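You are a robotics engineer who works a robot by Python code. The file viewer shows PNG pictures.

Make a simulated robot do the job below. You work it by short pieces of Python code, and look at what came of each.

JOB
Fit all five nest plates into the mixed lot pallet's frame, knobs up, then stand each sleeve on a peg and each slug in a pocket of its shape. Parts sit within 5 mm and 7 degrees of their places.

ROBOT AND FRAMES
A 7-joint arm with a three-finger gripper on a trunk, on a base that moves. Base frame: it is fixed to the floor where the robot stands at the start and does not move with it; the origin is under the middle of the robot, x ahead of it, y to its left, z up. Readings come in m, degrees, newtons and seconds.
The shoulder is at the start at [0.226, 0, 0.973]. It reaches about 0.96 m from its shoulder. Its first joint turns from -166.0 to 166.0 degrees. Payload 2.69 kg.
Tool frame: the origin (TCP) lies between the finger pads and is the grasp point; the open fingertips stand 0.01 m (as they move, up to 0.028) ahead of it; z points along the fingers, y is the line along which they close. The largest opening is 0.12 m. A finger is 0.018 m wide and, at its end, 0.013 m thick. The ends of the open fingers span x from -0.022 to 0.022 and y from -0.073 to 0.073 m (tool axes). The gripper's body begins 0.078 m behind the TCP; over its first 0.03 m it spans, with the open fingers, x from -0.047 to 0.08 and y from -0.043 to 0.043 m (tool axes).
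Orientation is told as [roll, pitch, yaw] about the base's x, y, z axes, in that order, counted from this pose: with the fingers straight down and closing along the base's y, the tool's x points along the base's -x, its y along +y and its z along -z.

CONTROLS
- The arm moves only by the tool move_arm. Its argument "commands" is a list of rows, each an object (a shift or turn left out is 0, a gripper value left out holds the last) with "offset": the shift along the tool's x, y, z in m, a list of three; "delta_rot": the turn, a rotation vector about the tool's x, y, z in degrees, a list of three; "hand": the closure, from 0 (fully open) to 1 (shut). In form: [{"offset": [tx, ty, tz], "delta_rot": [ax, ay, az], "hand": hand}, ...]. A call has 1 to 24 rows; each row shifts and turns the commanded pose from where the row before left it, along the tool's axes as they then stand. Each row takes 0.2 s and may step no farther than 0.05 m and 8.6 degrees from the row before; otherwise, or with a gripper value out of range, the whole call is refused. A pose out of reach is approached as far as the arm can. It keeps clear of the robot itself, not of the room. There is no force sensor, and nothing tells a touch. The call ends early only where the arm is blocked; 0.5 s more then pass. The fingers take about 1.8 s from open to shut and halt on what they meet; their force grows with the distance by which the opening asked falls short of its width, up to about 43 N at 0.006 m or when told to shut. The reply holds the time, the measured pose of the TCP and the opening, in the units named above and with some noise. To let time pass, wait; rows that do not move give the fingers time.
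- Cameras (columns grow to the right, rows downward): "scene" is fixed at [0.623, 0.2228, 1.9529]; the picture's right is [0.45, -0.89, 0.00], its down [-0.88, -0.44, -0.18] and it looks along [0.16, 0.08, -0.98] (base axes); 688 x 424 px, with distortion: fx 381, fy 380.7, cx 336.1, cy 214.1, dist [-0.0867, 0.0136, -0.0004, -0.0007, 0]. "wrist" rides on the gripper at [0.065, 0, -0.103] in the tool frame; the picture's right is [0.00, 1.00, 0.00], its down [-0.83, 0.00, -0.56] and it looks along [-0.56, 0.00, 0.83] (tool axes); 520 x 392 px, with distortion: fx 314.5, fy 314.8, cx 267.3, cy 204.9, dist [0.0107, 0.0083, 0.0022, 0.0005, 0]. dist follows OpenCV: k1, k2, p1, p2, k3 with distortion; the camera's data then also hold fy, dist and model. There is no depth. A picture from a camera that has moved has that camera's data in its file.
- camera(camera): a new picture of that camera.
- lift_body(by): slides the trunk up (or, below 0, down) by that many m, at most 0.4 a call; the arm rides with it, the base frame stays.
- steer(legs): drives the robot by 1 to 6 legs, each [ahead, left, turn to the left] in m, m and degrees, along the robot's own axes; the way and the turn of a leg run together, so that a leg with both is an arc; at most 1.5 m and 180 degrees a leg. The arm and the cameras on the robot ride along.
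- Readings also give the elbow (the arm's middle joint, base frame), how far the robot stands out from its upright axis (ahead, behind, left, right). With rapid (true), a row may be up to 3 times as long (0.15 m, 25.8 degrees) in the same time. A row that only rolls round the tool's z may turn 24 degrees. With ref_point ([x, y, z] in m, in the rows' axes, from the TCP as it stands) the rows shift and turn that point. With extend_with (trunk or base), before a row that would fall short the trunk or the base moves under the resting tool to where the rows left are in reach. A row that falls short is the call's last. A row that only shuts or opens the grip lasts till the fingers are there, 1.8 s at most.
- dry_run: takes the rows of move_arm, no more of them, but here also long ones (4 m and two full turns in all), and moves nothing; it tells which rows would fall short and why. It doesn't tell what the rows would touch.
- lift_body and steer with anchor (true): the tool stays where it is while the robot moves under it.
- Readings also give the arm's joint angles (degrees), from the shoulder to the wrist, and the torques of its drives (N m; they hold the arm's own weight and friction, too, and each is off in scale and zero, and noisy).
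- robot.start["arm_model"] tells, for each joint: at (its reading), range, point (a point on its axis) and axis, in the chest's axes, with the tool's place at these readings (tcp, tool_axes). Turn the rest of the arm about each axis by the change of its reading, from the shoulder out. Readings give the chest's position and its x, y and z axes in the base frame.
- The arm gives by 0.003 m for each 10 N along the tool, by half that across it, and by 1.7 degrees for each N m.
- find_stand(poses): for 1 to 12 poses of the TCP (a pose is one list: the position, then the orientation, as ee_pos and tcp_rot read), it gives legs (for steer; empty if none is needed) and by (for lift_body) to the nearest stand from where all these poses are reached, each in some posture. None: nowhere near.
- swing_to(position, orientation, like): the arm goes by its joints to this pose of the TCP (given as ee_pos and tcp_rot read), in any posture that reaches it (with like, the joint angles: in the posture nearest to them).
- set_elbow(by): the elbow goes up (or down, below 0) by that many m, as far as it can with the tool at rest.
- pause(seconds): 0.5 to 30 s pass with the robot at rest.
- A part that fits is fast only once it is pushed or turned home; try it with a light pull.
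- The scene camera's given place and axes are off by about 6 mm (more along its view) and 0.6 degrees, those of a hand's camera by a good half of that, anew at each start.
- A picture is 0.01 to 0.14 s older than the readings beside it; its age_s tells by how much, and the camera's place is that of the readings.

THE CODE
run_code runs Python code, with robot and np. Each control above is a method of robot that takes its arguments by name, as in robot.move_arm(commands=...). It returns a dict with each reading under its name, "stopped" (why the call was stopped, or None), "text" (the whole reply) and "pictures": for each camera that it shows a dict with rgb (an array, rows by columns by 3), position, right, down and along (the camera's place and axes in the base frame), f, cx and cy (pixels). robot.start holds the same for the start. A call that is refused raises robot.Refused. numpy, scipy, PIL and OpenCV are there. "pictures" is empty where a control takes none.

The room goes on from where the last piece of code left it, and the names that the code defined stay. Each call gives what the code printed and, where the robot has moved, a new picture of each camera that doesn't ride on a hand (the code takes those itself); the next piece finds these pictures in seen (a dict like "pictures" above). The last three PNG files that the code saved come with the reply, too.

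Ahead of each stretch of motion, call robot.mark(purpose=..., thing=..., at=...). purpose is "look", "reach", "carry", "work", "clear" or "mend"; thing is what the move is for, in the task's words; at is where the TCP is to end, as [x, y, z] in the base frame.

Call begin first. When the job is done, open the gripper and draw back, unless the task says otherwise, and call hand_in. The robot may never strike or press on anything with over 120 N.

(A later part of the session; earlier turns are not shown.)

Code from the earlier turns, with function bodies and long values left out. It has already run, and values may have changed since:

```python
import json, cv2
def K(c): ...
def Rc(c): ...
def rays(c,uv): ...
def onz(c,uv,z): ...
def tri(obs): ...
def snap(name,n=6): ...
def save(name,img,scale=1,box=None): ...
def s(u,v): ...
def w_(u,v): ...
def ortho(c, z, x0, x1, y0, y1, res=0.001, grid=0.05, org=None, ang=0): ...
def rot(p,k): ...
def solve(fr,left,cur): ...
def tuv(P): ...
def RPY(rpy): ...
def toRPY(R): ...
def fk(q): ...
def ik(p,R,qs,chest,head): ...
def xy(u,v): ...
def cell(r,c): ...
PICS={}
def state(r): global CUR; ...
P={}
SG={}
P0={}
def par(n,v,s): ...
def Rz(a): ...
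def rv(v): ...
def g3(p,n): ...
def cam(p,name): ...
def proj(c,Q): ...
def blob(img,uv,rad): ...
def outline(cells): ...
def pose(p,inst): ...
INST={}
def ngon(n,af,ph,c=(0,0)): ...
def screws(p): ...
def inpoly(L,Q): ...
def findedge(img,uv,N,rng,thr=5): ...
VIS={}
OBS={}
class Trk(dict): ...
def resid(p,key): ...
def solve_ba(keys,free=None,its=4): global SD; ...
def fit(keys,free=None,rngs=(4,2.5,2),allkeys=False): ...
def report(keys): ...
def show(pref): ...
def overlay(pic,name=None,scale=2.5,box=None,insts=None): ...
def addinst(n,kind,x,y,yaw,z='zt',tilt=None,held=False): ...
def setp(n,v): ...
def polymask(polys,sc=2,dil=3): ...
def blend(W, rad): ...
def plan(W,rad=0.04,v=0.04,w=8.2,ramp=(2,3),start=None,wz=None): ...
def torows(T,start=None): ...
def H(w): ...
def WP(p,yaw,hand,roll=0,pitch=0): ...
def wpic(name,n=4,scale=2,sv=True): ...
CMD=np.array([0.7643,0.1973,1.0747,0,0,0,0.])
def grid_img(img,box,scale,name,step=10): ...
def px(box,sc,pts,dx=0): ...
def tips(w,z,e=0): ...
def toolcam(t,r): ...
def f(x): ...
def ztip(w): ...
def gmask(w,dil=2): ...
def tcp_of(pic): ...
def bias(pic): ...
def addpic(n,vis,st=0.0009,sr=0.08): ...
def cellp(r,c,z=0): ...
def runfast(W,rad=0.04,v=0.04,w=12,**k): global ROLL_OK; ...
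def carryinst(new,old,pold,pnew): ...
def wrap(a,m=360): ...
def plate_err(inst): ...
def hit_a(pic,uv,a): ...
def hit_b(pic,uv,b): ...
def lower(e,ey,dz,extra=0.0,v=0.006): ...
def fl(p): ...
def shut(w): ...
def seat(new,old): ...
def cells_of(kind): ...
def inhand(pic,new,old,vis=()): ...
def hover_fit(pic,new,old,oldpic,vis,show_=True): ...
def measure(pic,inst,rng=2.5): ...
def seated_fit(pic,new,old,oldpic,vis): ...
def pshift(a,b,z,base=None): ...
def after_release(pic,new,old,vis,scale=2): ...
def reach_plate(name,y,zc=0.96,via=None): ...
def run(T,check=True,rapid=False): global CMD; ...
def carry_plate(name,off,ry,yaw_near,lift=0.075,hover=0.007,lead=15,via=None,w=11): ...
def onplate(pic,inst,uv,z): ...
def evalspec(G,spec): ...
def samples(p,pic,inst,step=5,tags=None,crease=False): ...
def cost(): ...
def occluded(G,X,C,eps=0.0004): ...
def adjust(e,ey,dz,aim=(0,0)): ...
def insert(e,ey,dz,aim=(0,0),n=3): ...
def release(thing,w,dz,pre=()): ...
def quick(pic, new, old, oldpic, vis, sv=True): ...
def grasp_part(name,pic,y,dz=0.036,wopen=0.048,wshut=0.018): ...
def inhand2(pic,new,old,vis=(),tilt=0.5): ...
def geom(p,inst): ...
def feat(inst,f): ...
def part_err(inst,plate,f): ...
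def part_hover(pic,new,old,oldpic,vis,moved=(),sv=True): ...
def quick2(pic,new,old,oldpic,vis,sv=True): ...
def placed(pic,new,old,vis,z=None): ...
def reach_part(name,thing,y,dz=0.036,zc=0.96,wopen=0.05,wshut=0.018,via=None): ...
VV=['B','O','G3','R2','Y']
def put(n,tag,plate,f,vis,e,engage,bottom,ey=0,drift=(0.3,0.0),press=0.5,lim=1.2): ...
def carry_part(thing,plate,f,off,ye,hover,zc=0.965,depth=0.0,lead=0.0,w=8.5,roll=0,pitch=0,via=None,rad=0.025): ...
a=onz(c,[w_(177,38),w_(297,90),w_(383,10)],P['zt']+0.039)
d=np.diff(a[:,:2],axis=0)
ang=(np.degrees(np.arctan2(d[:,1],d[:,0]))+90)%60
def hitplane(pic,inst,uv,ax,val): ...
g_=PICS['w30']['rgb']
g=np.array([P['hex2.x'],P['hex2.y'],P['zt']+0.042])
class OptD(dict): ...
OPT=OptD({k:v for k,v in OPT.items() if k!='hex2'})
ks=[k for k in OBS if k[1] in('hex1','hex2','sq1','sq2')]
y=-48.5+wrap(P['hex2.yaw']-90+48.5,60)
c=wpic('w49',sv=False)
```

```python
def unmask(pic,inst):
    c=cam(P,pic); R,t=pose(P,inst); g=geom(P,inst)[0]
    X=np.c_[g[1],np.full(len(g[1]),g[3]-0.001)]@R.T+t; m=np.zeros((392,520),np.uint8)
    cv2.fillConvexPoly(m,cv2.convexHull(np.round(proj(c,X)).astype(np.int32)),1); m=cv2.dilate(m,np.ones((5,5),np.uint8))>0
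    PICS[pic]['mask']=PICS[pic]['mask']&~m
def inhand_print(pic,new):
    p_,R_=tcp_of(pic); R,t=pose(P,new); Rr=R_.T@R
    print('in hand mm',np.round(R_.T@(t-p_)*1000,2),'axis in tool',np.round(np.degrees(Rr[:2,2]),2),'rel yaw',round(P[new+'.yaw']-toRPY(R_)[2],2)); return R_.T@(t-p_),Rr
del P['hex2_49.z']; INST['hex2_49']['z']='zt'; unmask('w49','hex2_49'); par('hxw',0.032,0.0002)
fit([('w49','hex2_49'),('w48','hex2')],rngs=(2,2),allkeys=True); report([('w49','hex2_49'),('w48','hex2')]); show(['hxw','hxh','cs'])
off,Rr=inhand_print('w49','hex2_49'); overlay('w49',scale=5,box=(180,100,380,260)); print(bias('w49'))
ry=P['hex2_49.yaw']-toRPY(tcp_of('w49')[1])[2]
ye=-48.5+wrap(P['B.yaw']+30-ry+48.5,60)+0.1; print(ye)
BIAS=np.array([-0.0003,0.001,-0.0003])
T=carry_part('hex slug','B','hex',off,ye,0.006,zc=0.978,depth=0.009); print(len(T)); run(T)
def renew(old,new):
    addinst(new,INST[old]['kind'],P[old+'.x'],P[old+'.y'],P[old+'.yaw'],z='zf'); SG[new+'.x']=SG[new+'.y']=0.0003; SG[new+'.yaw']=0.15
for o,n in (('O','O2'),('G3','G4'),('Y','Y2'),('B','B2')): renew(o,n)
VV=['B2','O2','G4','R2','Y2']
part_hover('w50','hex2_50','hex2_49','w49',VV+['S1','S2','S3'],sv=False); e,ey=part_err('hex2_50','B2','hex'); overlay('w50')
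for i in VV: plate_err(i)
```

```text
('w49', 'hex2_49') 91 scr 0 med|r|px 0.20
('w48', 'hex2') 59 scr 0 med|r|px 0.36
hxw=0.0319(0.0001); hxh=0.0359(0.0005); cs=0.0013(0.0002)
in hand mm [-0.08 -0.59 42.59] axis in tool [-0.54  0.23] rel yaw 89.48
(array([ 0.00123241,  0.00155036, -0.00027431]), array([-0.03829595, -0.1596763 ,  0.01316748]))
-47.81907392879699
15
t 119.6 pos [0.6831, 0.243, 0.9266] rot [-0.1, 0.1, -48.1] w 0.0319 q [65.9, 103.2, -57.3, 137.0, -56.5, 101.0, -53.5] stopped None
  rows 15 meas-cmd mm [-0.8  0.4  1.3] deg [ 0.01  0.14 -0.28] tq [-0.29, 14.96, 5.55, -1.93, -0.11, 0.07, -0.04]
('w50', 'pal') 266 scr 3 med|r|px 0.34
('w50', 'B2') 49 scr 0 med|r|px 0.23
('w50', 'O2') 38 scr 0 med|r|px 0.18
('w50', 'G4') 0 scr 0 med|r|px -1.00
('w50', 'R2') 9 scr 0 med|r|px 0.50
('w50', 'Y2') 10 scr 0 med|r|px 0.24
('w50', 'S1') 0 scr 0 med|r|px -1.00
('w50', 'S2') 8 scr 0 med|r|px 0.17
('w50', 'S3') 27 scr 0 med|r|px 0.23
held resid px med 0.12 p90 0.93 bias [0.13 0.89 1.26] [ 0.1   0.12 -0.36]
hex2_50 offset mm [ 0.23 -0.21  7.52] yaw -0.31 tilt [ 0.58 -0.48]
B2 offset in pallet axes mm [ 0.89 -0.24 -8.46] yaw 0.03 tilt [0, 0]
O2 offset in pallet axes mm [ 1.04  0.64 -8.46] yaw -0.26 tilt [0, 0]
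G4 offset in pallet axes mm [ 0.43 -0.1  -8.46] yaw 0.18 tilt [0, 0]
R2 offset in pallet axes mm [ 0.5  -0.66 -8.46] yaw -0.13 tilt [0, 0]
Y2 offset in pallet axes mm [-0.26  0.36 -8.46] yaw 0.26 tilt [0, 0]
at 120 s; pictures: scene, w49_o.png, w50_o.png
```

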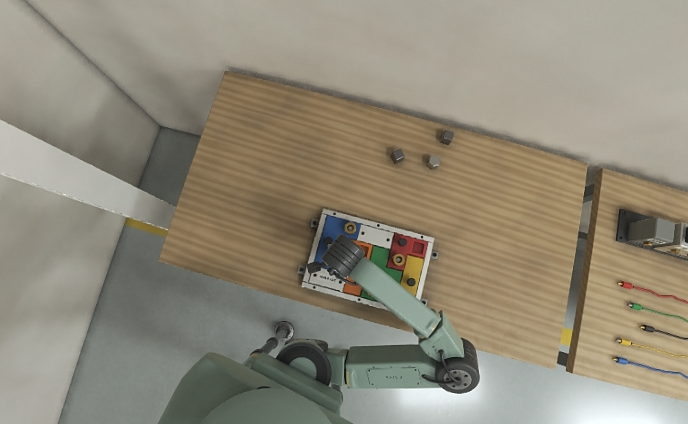

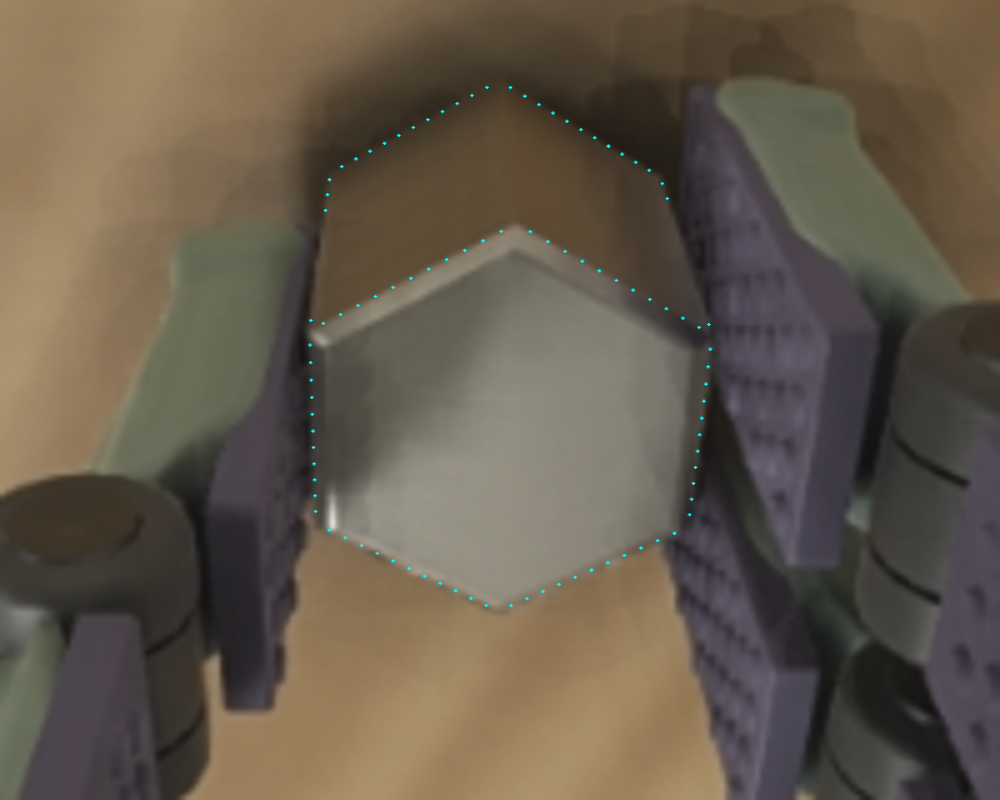

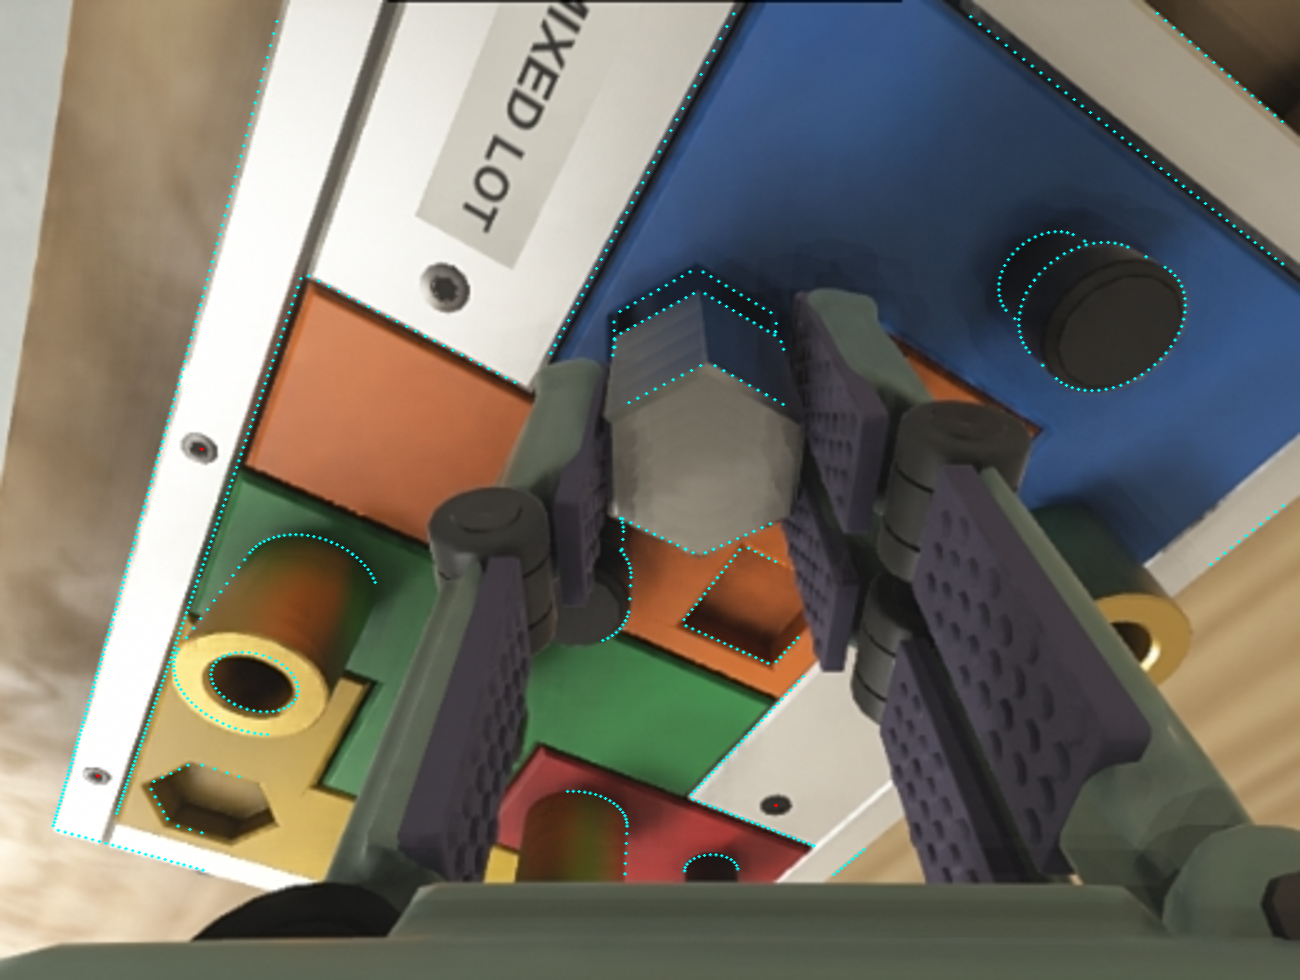

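```python
put(50,'hex2','B2','hex',VV,e,-3.5,-9.4,ey=ey,drift=(0.4,0),lim=0.9)
```

```text
t 120.5 pos [0.6833, 0.2434, 0.9146] rot [-0.1, 0.2, -47.7] w 0.0319 q [65.8, 102.3, -58.9, 138.0, -58.0, 100.3, -53.7] stopped None
  rows 3 meas-cmd mm [-0.7  0.5  0.3] deg [ 0.08  0.21 -0.19] tq [-0.18, 15.11, 5.72, -2.15, -0.3, 0.13, -0.05]
held resid px med 0.22 p90 1.14 bias change mm [ 0.33  0.1  -0.67] deg [-0.1   0.1   0.21]
hex2_51 offset mm [ 0.66 -0.03 -4.17] yaw 0.21 tilt [ 0.7  -0.39]
t 121.2 pos [0.6839, 0.2442, 0.908] rot [-0.1, 0.1, -47.7] w 0.0319 q [65.9, 101.9, -59.6, 138.6, -58.8, 99.9, -53.6] stopped None
  rows 2 meas-cmd mm [ 0.2  1.4 -0.6] deg [ 0.01  0.14 -0.19] tq [-0.14, 15.39, 5.95, -1.78, -0.18, 0.12, -0.03]
held resid px med 0.48 p90 0.79 bias change mm [ 1.09  0.08 -0.43] deg [ 0.16 -0.24  0.15]
hex2_52 offset mm [  1.61  -0.08 -10.33] yaw 0.36 tilt [ 0.43 -0.5 ]
at 121 s; pictures: scene, w52.png
```

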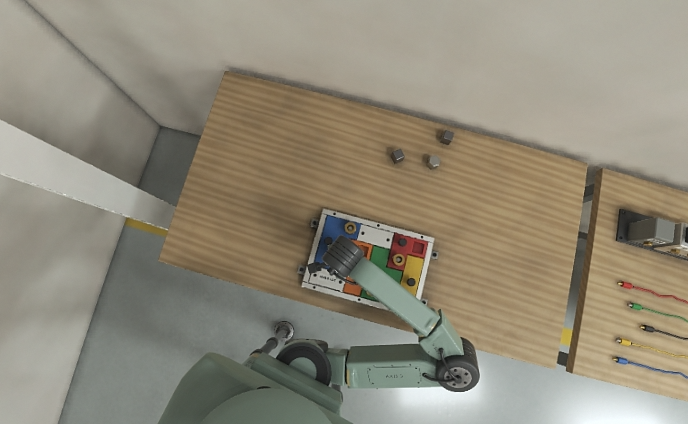

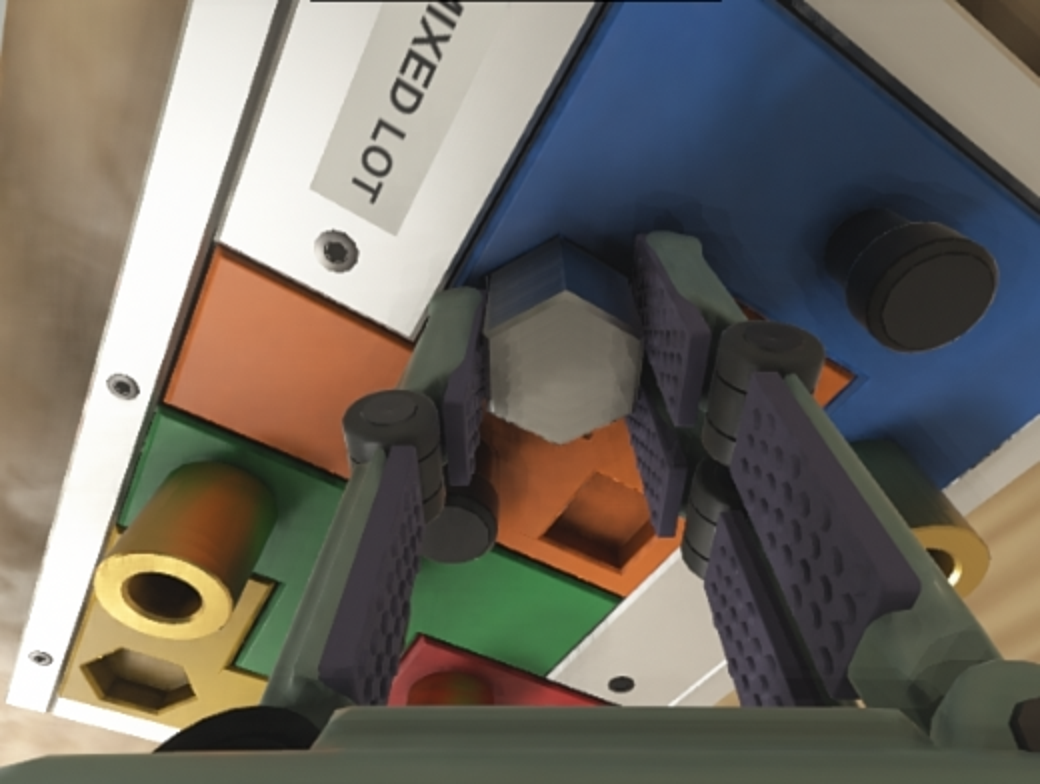

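```python
release('hex slug',0.046,0.045)
placed('w53','H1','hex2_52',VV+['S1','S2','S3']); part_err('H1','B2','hex')
show(['sq1.','hex1.','sq2.'])
BIAS=np.array([0.0003,0.0005,-0.0008])
y=-129.7+wrap(P['sq1.yaw']-90+129.7,90)+0.1
reach_part('sq1','square slug',y,dz=0.045,zc=0.965,wopen=0.044,wshut=0.014); c=wpic('w54',sv=False)
def inhand3(pic,new,old):
    inhand2(pic,new,old); del P[new+'.z']; INST[new]['z']='zt'; unmask(pic,new)
    fit([(pic,new)],rngs=(2,2),allkeys=True); report([(pic,new)]); overlay(pic,scale=5,box=(180,100,380,260))
    off,Rr=inhand_print(pic,new); return off,P[new+'.yaw']-toRPY(tcp_of(pic)[1])[2]
off,ry=inhand3('w54','sq1_54','sq1'); show(['sqw','sqh'])
```

```text
t 123.0 pos [0.683, 0.2439, 0.9549] rot [0.0, 0.2, -47.7] w 0.0457 q [65.6, 105.2, -54.2, 134.2, -53.3, 102.7, -54.6] stopped None
  rows 5 meas-cmd mm [-0.7  1.1  1.3] deg [ 0.15  0.13 -0.19] tq [-1.04, 15.42, 5.15, -2.07, 0.04, 0.24, -0.04]
('w53', 'pal') 291 scr 5 med|r|px 0.32
('w53', 'B2') 54 scr 0 med|r|px 0.27
('w53', 'O2') 51 scr 0 med|r|px 0.17
('w53', 'G4') 0 scr 0 med|r|px -1.00
('w53', 'R2') 24 scr 0 med|r|px 0.26
('w53', 'Y2') 10 scr 0 med|r|px 0.36
('w53', 'S1') 0 scr 0 med|r|px -1.00
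('w53', 'S2') 44 scr 0 med|r|px 0.44
('w53', 'S3') 46 scr 0 med|r|px 0.52
('w53', 'H1') 54 scr 0 med|r|px 0.18
H1 offset mm [ 1.   -0.14 -9.47] yaw 1.05 tilt [0.11 0.12]
sq1.x=1.0460(0.0000); sq1.y=0.2341(0.0000); sq1.yaw=50.5411(0.0000); sq2.x=1.1697(0.0000); sq2.y=0.1238(0.0000); sq2.yaw=6.0234(0.0000); hex1.x=1.0787(0.0000); hex1.y=0.1292(0.0000); hex1.yaw=40.1999(0.0000)
t 126.4 pos [1.046, 0.2343, 0.8921] rot [0.2, 0.2, -129.7] w 0.0445 q [30.9, 108.1, -93.1, 64.0, -72.5, 94.9, -17.0] stopped None
  rows 14 meas-cmd mm [ 0.3  0.7 -0.7] deg [ 0.03 -0.28 -0.34] tq [-0.74, 28.47, 6.84, -0.62, -0.06, 0.19, -0.03]
t 127.8 pos [1.0459, 0.2344, 0.8922] rot [0.2, 0.2, -129.7] w 0.0278 q [30.9, 108.1, -93.1, 64.0, -72.5, 94.9, -17.0] stopped None
  rows 1 meas-cmd mm [ 0.2  0.8 -0.6] deg [ 0.03 -0.28 -0.34] tq [-0.23, 28.84, 6.7, -0.45, -0.17, 0.17, -0.01]
('w54', 'sq1_54') 47 scr 0 med|r|px 0.09
in hand mm [-0.33 -0.61 46.84] axis in tool [-0.45  0.04] yaw 50.49
('w54', 'sq1_54') 78 scr 0 med|r|px 0.18
in hand mm [-0.52 -0.72 47.23] axis in tool [-0.47 -0.19] rel yaw 179.92
sqw=0.0278(0.0001); sqh=0.0406(0.0004)
at 128 s; pictures: scene, w53_o.png, w54_o.png
```

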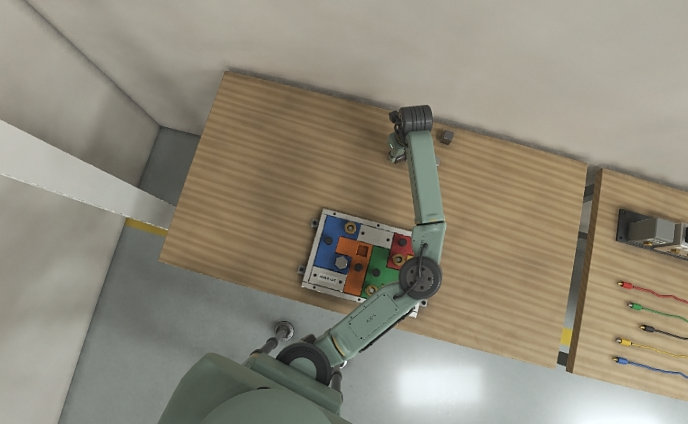

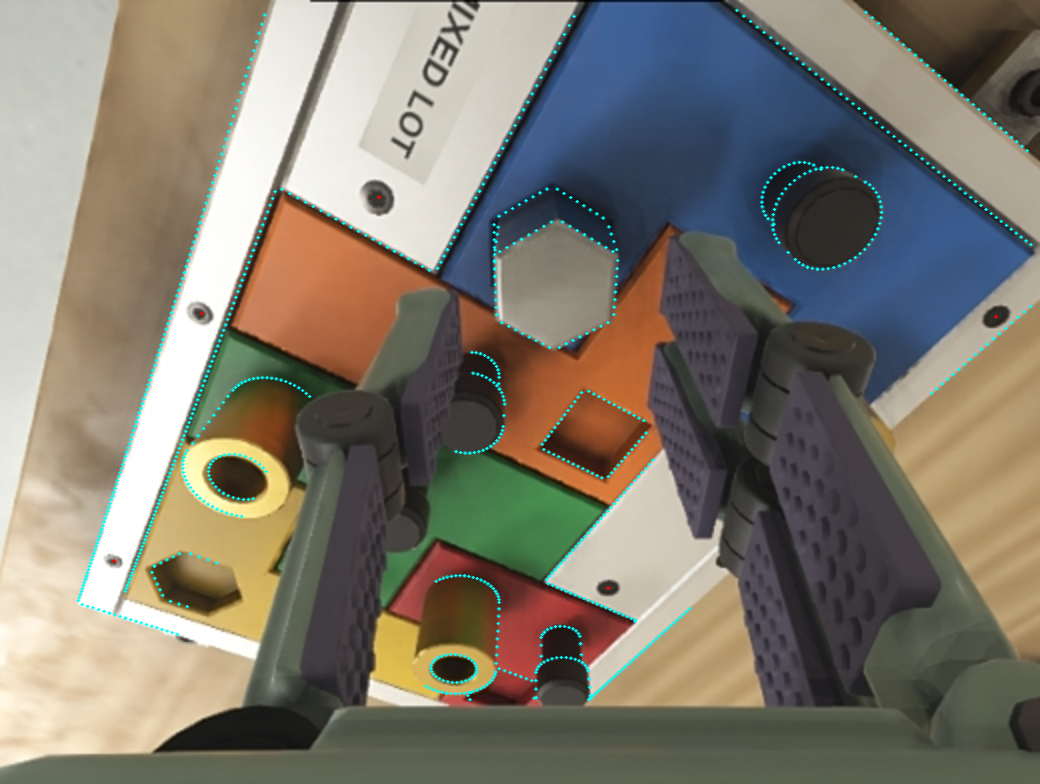

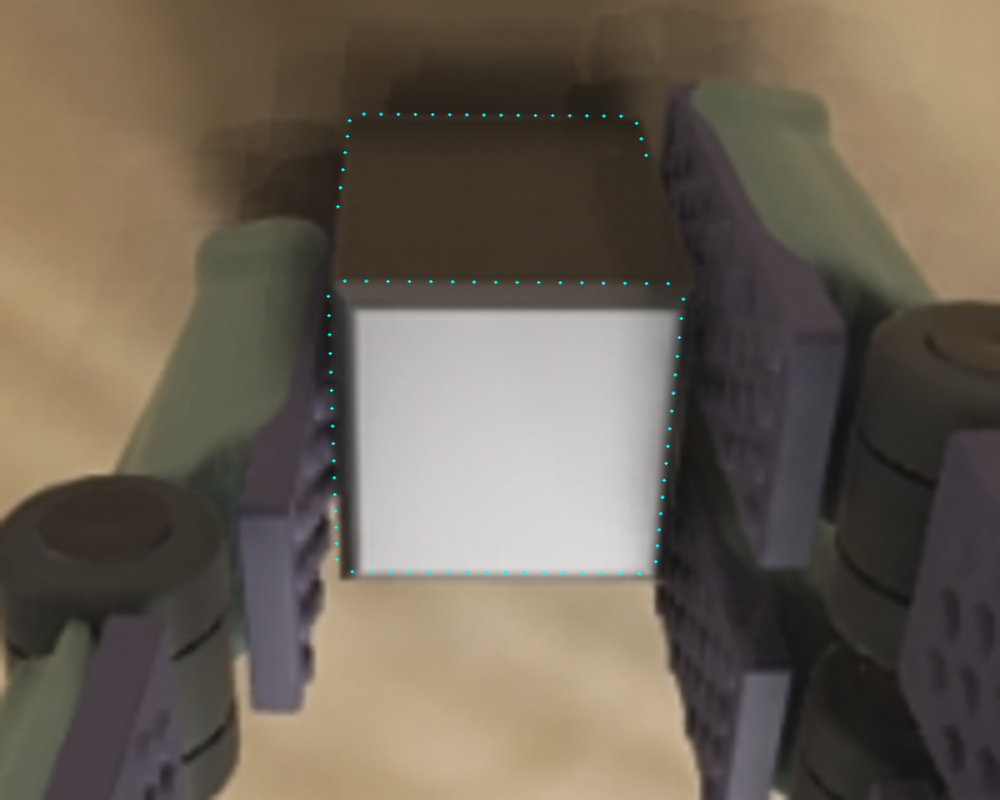

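```python
_samples3=samples
def samples(p,pic,inst,step=5,tags=None,crease=False):
    S,uv,N=_samples3(p,pic,inst,step,tags,crease)
    if crease and INST[inst]['kind'] in('sq','hex') and len(S):
        c=cam(p,pic); R,t=pose(p,inst); G=geom(p,inst)
        m=S[:,1]==1; S3=S[m].copy(); S3[:,1]=3; u3=proj(c,evalspec(G,S3)@R.T+t); sep=np.abs(((u3-uv[m])*N[m]).sum(1))
        far=sep<2.0; keep=np.ones(len(S),bool)
        S=S.copy(); uv=uv.copy(); ii=np.where(m)[0][far]; S[ii,1]=5; uv[ii]=(uv[ii]+u3[far])/2
        S=np.vstack([S,S3[~far]]); uv=np.vstack([uv,u3[~far]]); N=np.vstack([N,N[m][~far]])
    return S,uv,N
_evalspec2=evalspec
def evalspec(G,spec):
    m=spec[:,1]==5
    if not m.any(): return _evalspec2(G,spec)
    a=spec.copy(); a[m,1]=1; b=spec.copy(); b[m,1]=3
    return (_evalspec2(G,a)+_evalspec2(G,b))/2
for i in range(3): P['w54.t%d'%i]=P0['w54.t%d'%i]
print('tcp z above table',tcp_of('w54')[0][2]-P['zt'])
c=cam(P,'w54'); a=onz(c,px((180,100),5,[(355,309),(680,310),(653,574),(357,574)]),P['zt']+0.0402); print(np.linalg.norm(a-np.roll(a,1,0),axis=1))
p_,R_=tcp_of('w54'); print(R_.T@(a.mean(0)-p_)); P['sq1_54.x'],P['sq1_54.y']=a.mean(0)[:2]; P['sq1_54.rx']=P['sq1_54.ry']=0; SG['sq1_54.rx']=SG['sq1_54.ry']=0.25
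par('sqw',0.028,0.00015); par('cs',0.0014,0.0002)
ks=[k for k in OBS if k[1].startswith(('hex','sq'))]
fit(ks,rngs=(1.3,1.3),allkeys=True); report(ks); show(['sqw','sqh','cs','hxw','hxh','hex1.','sq2.'])
off,Rr=inhand_print('w54','sq1_54'); ry=P['sq1_54.yaw']-toRPY(tcp_of('w54')[1])[2]; overlay('w54',scale=5,box=(180,100,380,260))
```

```text
tcp z above table 0.04615112525783194
[0.02498443 0.02513559 0.02493441 0.02546177]
[-9.19184192e-04 -6.41894105e-05  5.94819385e-03]
('s0', 'sq1') 10 scr 0 med|r|px 0.09
('s0', 'sq2') 10 scr 0 med|r|px 0.08
('s0', 'hex1') 7 scr 0 med|r|px 0.17
('w1', 'sq1') 39 scr 0 med|r|px 0.17
('w1', 'hex1') 30 scr 0 med|r|px 0.23
('w1', 'sq2') 23 scr 0 med|r|px 0.26
('w2', 'sq1') 92 scr 0 med|r|px 0.24
('w3', 'sq1') 97 scr 0 med|r|px 0.20
('w38', 'hex2') 42 scr 0 med|r|px 0.30
('s0', 'hex2') 8 scr 0 med|r|px 0.15
('w48', 'hex2') 90 scr 0 med|r|px 0.33
('w49', 'hex2_49') 131 scr 0 med|r|px 0.29
('w54', 'sq1_54') 115 scr 0 med|r|px 0.27
sqw=0.0279(0.0001); sqh=0.0405(0.0002); hxw=0.0320(0.0001); hxh=0.0361(0.0003); sq2.x=1.1690(0.0008); sq2.y=0.1242(0.0005); sq2.yaw=5.8607(1.6084); hex1.x=1.0776(0.0006); hex1.y=0.1297(0.0004); hex1.yaw=40.7868(2.8537); cs=0.0015(0.0000)
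in hand mm [-0.11 -0.59 44.35] axis in tool [0.35 0.45] rel yaw 179.92
at 128 s; pictures: w54_o.png
```

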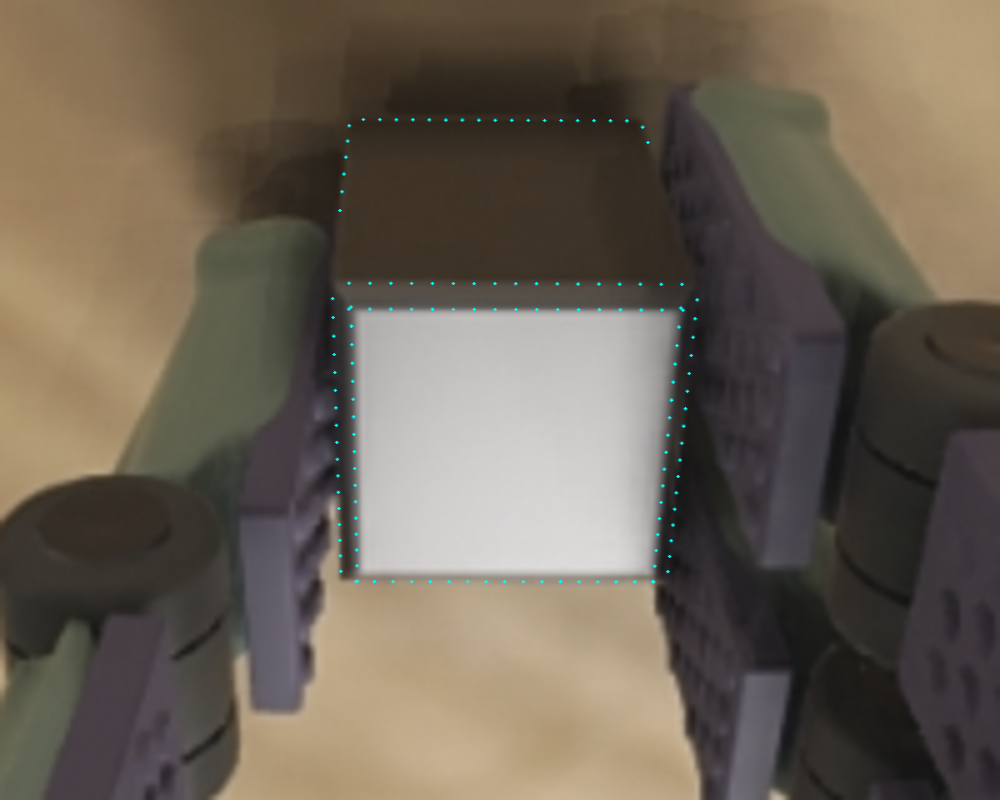

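```python
ye=-168.5+wrap(P['O2.yaw']-ry+168.5,90)+0.1; print(ye)
BIAS=np.array([-0.0002,0.0005,0.0])
T=carry_part('square slug','O2','sq',off,ye,0.0065,zc=0.98,depth=0.009); print(len(T)); run(T)
for o,n in (('O2','O3'),('B2','B3')): renew(o,n)
VV=['B3','O3','G4','R2','Y2']; PARTS=['S1','S2','S3','H1']
for q in PARTS: OPT[q]=dict(tags=['none'])
def samples_safe(f):
    def g(p,pic,inst,step=5,tags=None,crease=False):
        if tags==['none']: return np.zeros((0,4)),np.zeros((0,2)),np.zeros((0,2))
        return f(p,pic,inst,step,tags,crease)
    return g
samples=samples_safe(samples)
part_hover('w55','sq1_55','sq1_54','w54',VV+PARTS,sv=False); e,ey=part_err('sq1_55','O3','sq'); overlay('w55'); overlay('w55','a.png',scale=6,box=(200,90,370,230))
```

```text
-168.55230675214082
14
t 130.9 pos [0.7424, 0.2035, 0.928] rot [0.1, 0.0, -168.8] w 0.0278 q [72.3, 111.1, -65.8, 128.1, -58.6, 94.7, 50.4] stopped None
  rows 14 meas-cmd mm [-0.5 -0.3  0.6] deg [-0.1  -0.02 -0.25] tq [-0.4, 15.14, 6.27, -2.01, -0.15, 0.09, -0.07]
('w55', 'pal') 176 scr 4 med|r|px 0.19
('w55', 'B3') 48 scr 0 med|r|px 0.13
('w55', 'O3') 45 scr 0 med|r|px 0.22
('w55', 'G4') 0 scr 0 med|r|px -1.00
('w55', 'R2') 17 scr 0 med|r|px 0.25
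('w55', 'Y2') 7 scr 0 med|r|px 0.15
('w55', 'S1') 0 scr 0 med|r|px -1.00
('w55', 'S2') 0 scr 0 med|r|px -1.00
('w55', 'S3') 0 scr 0 med|r|px -1.00
('w55', 'H1') 0 scr 0 med|r|px -1.00
held resid px med 0.49 p90 1.25 bias [0.24 0.15 0.76] [-0.2   0.25 -0.21]
sq1_55 offset mm [ 0.07 -0.48  7.29] yaw -0.23 tilt [ 0.64 -0.3 ]
at 131 s; pictures: scene, w55_o.png, a.png
```

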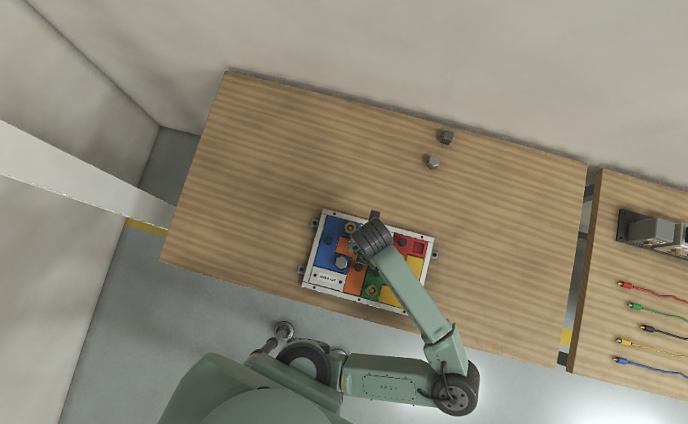

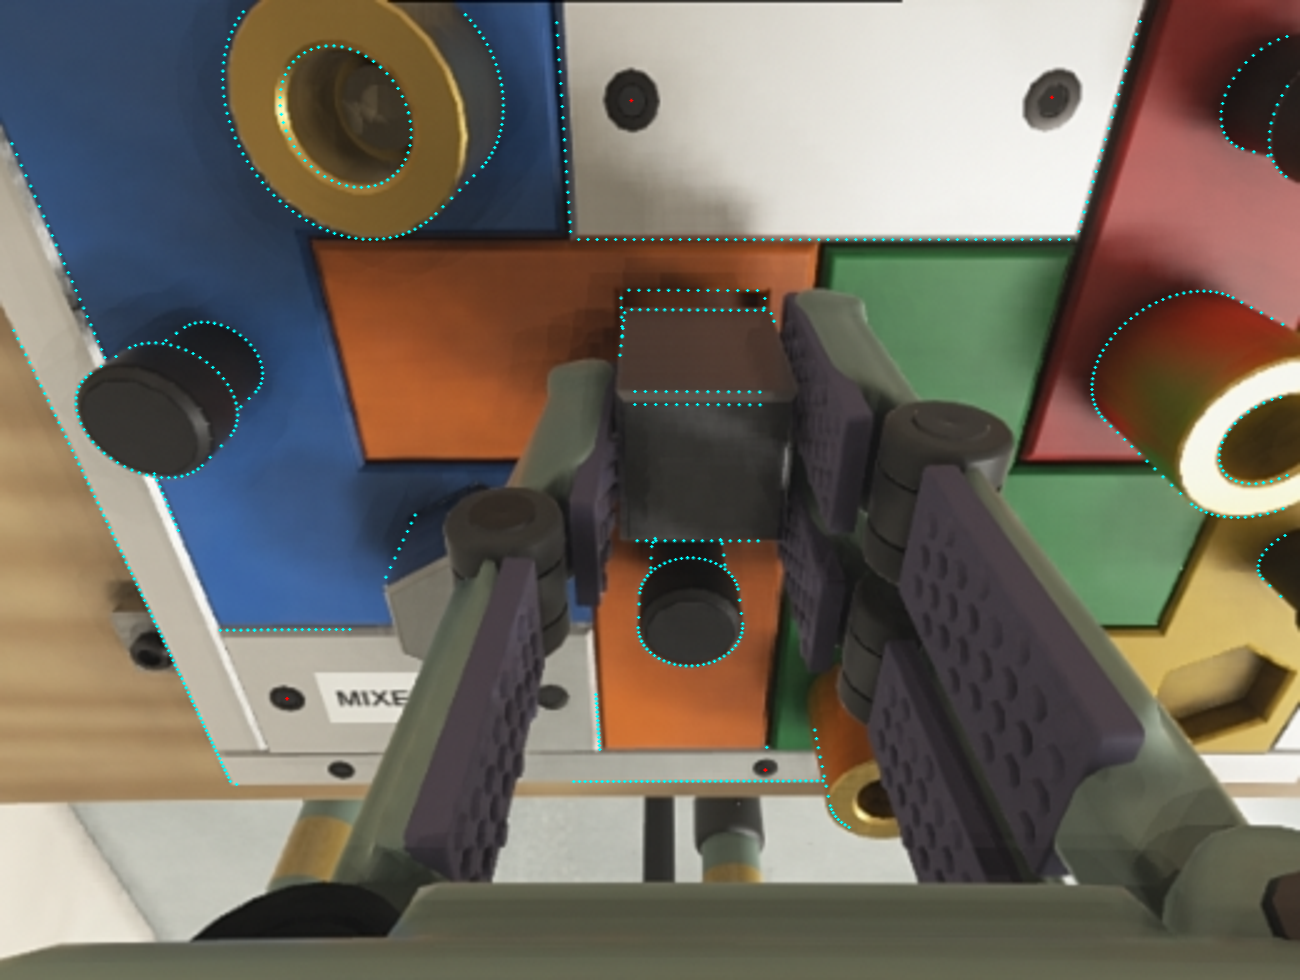

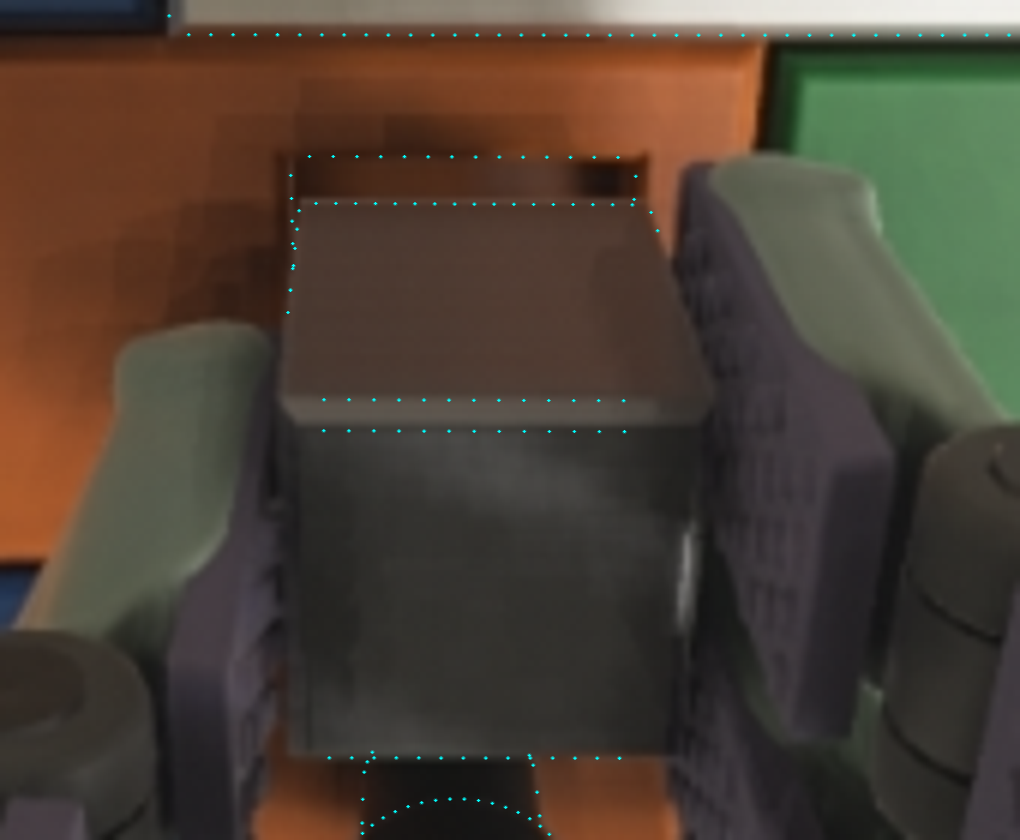

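```python
e[0]+=0.0002; e[2]-=0.0004
put(55,'sq1','O3','sq',VV,e,-3.5,-9.2,ey=ey,drift=(0.2,0),lim=0.95)
```

```text
t 131.8 pos [0.7425, 0.2053, 0.9177] rot [0.1, 0.0, -168.8] w 0.0278 q [72.2, 110.6, -67.1, 129.1, -59.7, 93.7, 50.8] stopped None
  rows 3 meas-cmd mm [-0.2  1.   0.6] deg [-0.1  -0.02 -0.48] tq [-0.28, 15.52, 6.6, -1.95, -0.06, 0.17, -0.04]
held resid px med 0.81 p90 2.03 bias change mm [-0.48  0.27 -0.54] deg [ 0.04 -0.1  -0.32]
sq1_56 offset mm [-0.33  0.38 -3.64] yaw -0.32 tilt [ 0.53 -0.32]
t 132.6 pos [0.7433, 0.2047, 0.9118] rot [0.1, -0.1, -168.8] w 0.0278 q [72.3, 110.2, -67.8, 129.6, -60.4, 93.2, 50.9] stopped None
  rows 2 meas-cmd mm [0.4 0.6 0.8] deg [-0.12  0.08 -0.48] tq [-0.93, 16.23, 6.32, -1.44, -0.22, -0.05, 0.01]
held resid px med 0.74 p90 1.01 bias change mm [ 0.53 -0.48  0.72] deg [0.01 0.12 0.15]
sq1_57 offset mm [ 0.17 -0.36 -8.98] yaw -0.17 tilt [ 0.65 -0.35]
at 133 s; pictures: scene, w57.png
```

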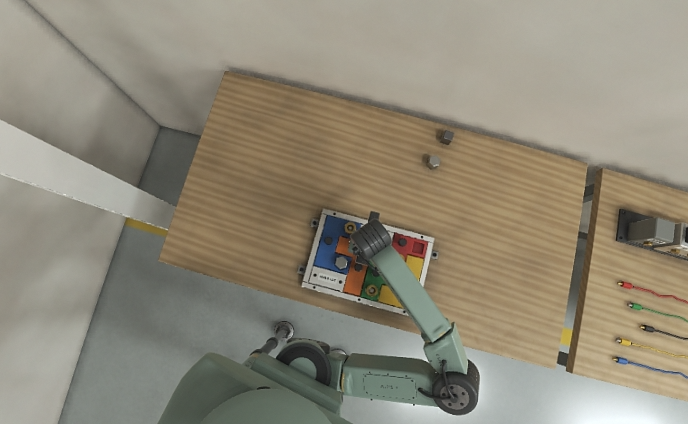

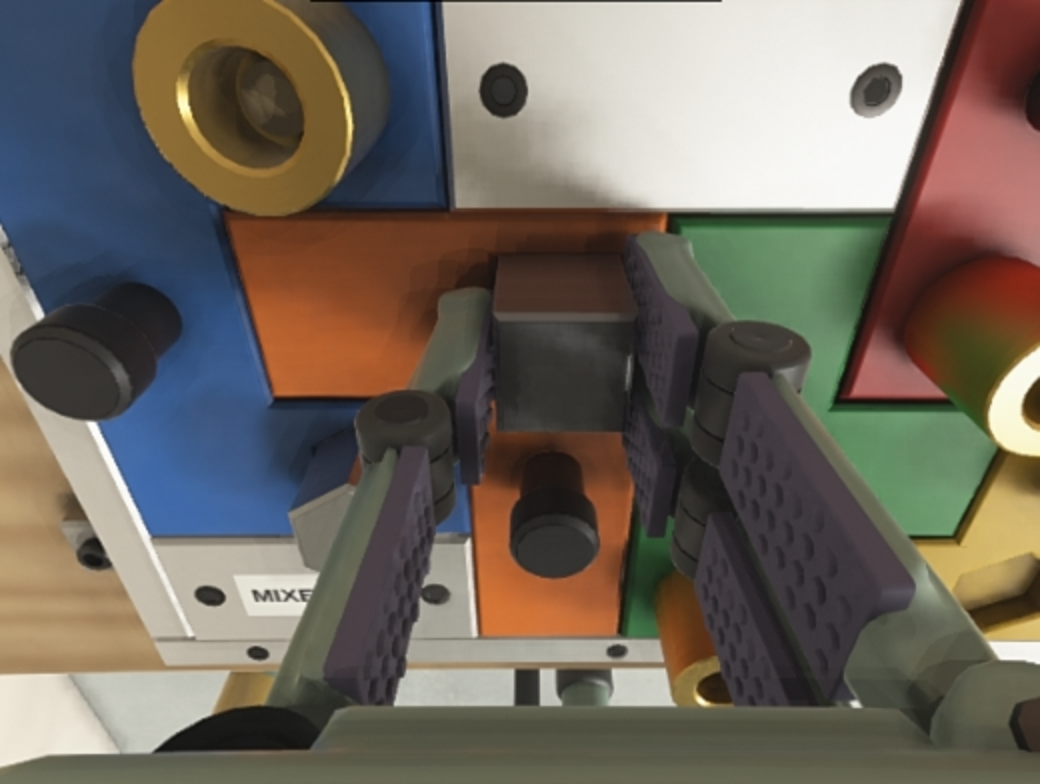

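```python
print('table back edge',tuv(onz(cam(P,'w12'),[w_(20,583),w_(520,608),w_(1020,635)],P['zt'])),tuv(onz(cam(P,'w2'),[w_(100,630),w_(600,601)],P['zt'])))
cs=cam(P,'s0'); print('wall',tuv(onz(cs,[(160,126.5),(200,135)],0)),'edge',tuv(onz(cs,[(225,71),(586,163)],P['zt'])))
release('square slug',0.042,0.047)
placed('w58','Q1','sq1_57',VV+PARTS); part_err('Q1','O3','sq'); PARTS.append('Q1'); OPT['Q1']=dict(tags=['none'])
BIAS=np.array([0.0003,0.0005,-0.0005])
y=-167.5
g=np.array([P['hex1.x'],P['hex1.y'],P['zt']+0.043])
robot.mark(purpose='reach',thing='hex slug',at=fl(g))
run(plan([WP((CMD[:3]+g)/2*[1,1,0]+[0,0,0.968],y,H(0.048)),WP(np.r_[g[:2],0.937],y,H(0.05))],rad=0.15,v=0.048,w=8.5,ramp=(2,3)))
c=wpic('w59',sv=False); addpic('w59',['hex1'])
fit([('w59','hex1')],free=lambda n:n.startswith('hex1.'),rngs=(4,3)); fit([('w59','hex1'),('w1','hex1')],rngs=(1.5,1.3),allkeys=True); report([('w59','hex1')]); show(['hex1.']); overlay('w59',scale=5,box=(180,70,380,220))
```

```text
table back edge [[1.22038921 0.12856583]
 [1.22140881 0.29771491]
 [1.22034982 0.48003998]] [[ 1.22073076 -0.09316453]
 [ 1.22270406  0.15203827]]
wall [[1.22746753 1.28040325]
 [1.23634772 1.04038825]] edge [[ 1.21782761  0.62811491]
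 [ 1.22088215 -0.56559831]]
t 134.2 pos [0.7427, 0.2063, 0.9588] rot [0.2, -0.1, -168.2] w 0.0417 q [72.3, 112.9, -62.4, 125.2, -55.4, 97.4, 49.1] stopped None
  rows 5 meas-cmd mm [-0.2  2.2  0.8] deg [-0.22  0.06  0.12] tq [-1.01, 15.53, 5.97, -2.0, 0.01, 0.29, -0.06]
('w58', 'pal') 210 scr 4 med|r|px 0.16
('w58', 'B3') 38 scr 0 med|r|px 0.19
('w58', 'O3') 57 scr 0 med|r|px 0.33
('w58', 'G4') 0 scr 0 med|r|px -1.00
('w58', 'R2') 29 scr 0 med|r|px 0.29
('w58', 'Y2') 22 scr 0 med|r|px 0.14
('w58', 'S1') 0 scr 0 med|r|px -1.00
('w58', 'S2') 0 scr 0 med|r|px -1.00
('w58', 'S3') 0 scr 0 med|r|px -1.00
('w58', 'H1') 0 scr 0 med|r|px -1.00
('w58', 'Q1') 97 scr 0 med|r|px 0.32
Q1 offset mm [-0.03 -0.34 -9.52] yaw 0.05 tilt [0.31 0.29]
t 136.7 pos [1.0769, 0.1291, 0.9356] rot [-0.1, -0.2, -167.7] w 0.0501 q [29.4, 107.7, -89.7, 42.8, -77.7, 103.2, 2.6] stopped None
  rows 10 meas-cmd mm [-0.8 -0.5 -1.4] deg [ 0.05  0.22 -0.2 ] tq [-0.1, 31.99, 5.18, 0.31, -0.19, 0.08, -0.02]
('w59', 'hex1') 99 scr 0 med|r|px 0.34
hex1.x=1.0775(0.0005); hex1.y=0.1294(0.0003); hex1.yaw=40.9949(0.4538)
at 137 s; pictures: scene, w58_o.png, w59_o.png
```

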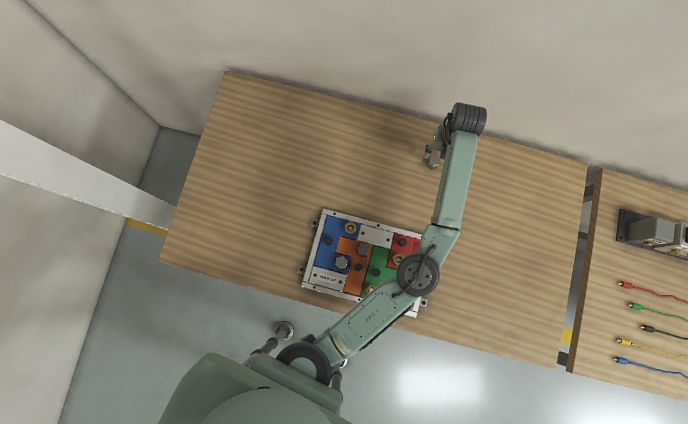

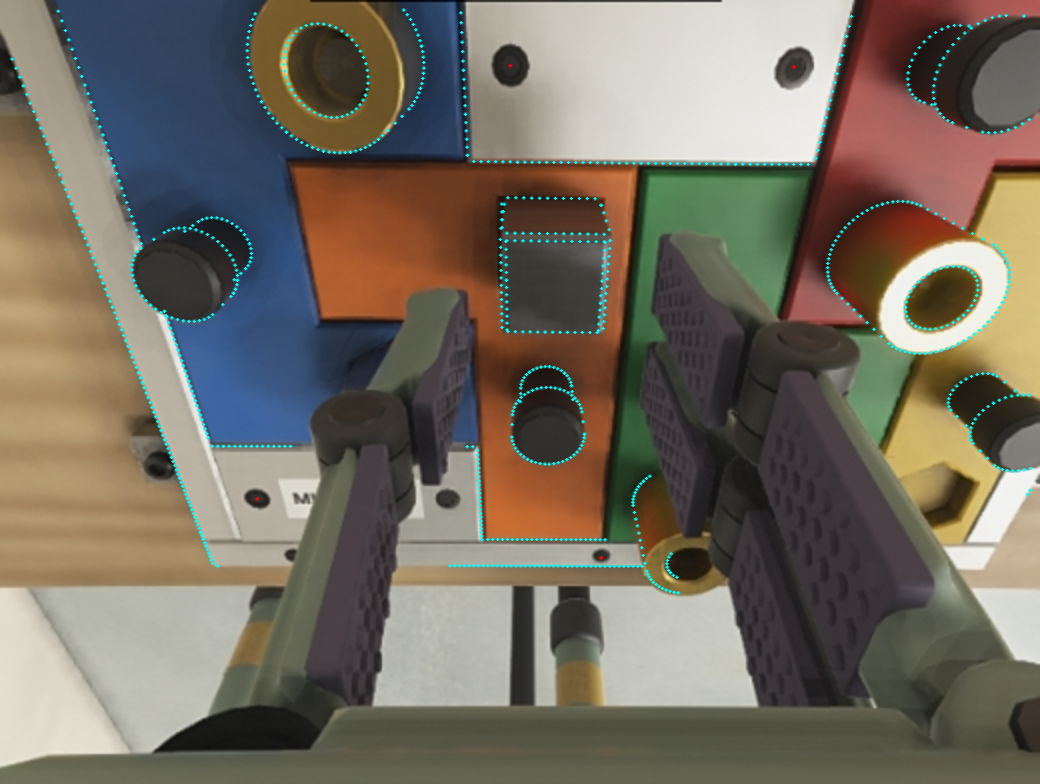

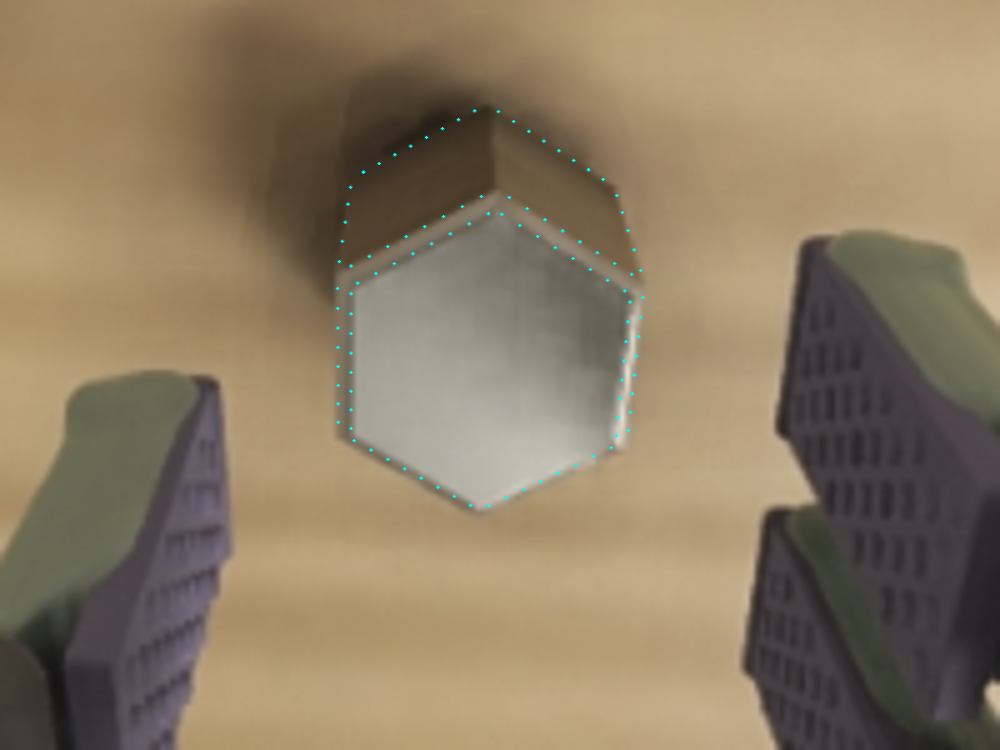

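```python
y=-168+wrap(P['hex1.yaw']-90+168,60)+0.15
grasp_part('hex1','w59',y,dz=0.0435,wopen=0.047,wshut=0.018); c=wpic('w60',sv=False)
SH=snap('scene',3); SH['cmd']=CMD.copy()
def inhand3(pic,new,old):
    addpic(pic,[new]); addinst(new,INST[old]['kind'],P[old+'.x'],P[old+'.y'],P[old+'.yaw'],z='zt',tilt=0.25,held=True)
    fit([(pic,new)],free=lambda n:n.startswith(new+'.'),rngs=(5,3)); unmask(pic,new)
    fit([(pic,new)],rngs=(1.5,1.3),allkeys=True); report([(pic,new)]); overlay(pic,scale=5,box=(180,100,380,260))
    off,Rr=inhand_print(pic,new); return off,P[new+'.yaw']-toRPY(tcp_of(pic)[1])[2]
off,ry=inhand3('w60','hex1_60','hex1')
assert np.abs(off[:2]).max()<0.003 and abs(off[2]-0.043)<0.003
ye=-168.5+wrap(P['Y2.yaw']+30-ry+168.5,60)+0.2; print(ye)
BIAS=np.array([-0.0003,0.0005,0.0003])
T=carry_part('hex slug','Y2','hex',off,ye,0.0065,zc=0.978,depth=0.009); T[:3,:2]+=np.array([[0,0],[0,0],[0,0]]); print(len(T)); run(T)
renew('Y2','Y3'); renew('R2','R3'); VV=['B3','O3','G4','R3','Y3']
part_hover('w61','hex1_61','hex1_60','w60',VV+PARTS,sv=False); e,ey=part_err('hex1_61','Y3','hex'); overlay('w61',scale=2); overlay('w61','a.png',scale=6,box=(200,90,370,230))
```

```text
shift mm [ -0.5   0.7 -45.5]
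t 138.0 pos [1.0766, 0.1314, 0.8903] rot [-0.1, -0.1, -168.8] w 0.0475 q [32.2, 104.5, -90.5, 49.3, -78.5, 99.0, 6.9] stopped None
  rows 5 meas-cmd mm [-0.6  1.1 -1.2] deg [0.08 0.12 0.06] tq [-0.2, 30.84, 5.7, 0.35, -0.07, 0.11, 0.02]
t 139.0 pos [1.0766, 0.1313, 0.8904] rot [-0.1, -0.1, -168.9] w 0.0321 q [32.2, 104.5, -90.5, 49.4, -78.5, 99.0, 6.9] stopped None
  rows 1 meas-cmd mm [-0.6  1.  -1.1] deg [ 0.08  0.12 -0.04] tq [-0.66, 31.17, 5.91, 0.35, 0.06, 0.15, -0.02]
('w60', 'hex1_60') 72 scr 0 med|r|px 0.28
in hand mm [ 0.28  1.08 43.9 ] axis in tool [-0.07  0.  ] rel yaw 209.48
-167.51327414227552
17
t 142.8 pos [0.6713, 0.0383, 0.9256] rot [-0.1, 0.2, -167.9] w 0.0321 q [103.6, 103.9, -61.3, 131.2, -60.1, 100.9, 22.1] stopped None
  rows 17 meas-cmd mm [-1.2  0.6 -1.1] deg [ 0.14 -0.17 -0.39] tq [-0.22, 16.0, 6.54, -1.65, -0.13, 0.07, 0.01]
('w61', 'pal') 76 scr 0 med|r|px 0.26
('w61', 'B3') 0 scr 0 med|r|px -1.00
('w61', 'O3') 0 scr 0 med|r|px -1.00
('w61', 'G4') 25 scr 0 med|r|px 0.33
('w61', 'R3') 0 scr 0 med|r|px -1.00
('w61', 'Y3') 55 scr 0 med|r|px 0.17
('w61', 'S1') 0 scr 0 med|r|px -1.00
('w61', 'S2') 0 scr 0 med|r|px -1.00
('w61', 'S3') 0 scr 0 med|r|px -1.00
('w61', 'H1') 0 scr 0 med|r|px -1.00
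('w61', 'Q1') 0 scr 0 med|r|px -1.00
held resid px med 1.56 p90 3.37 bias [-0.05  0.55  0.34] [ 0.03 -0.02 -0.39]
hex1_61 offset mm [0.27 0.38 6.52] yaw -0.47 tilt [-0.1  -0.03]
at 143 s; pictures: scene, w60_o.png, w61_o.png, a.png
```

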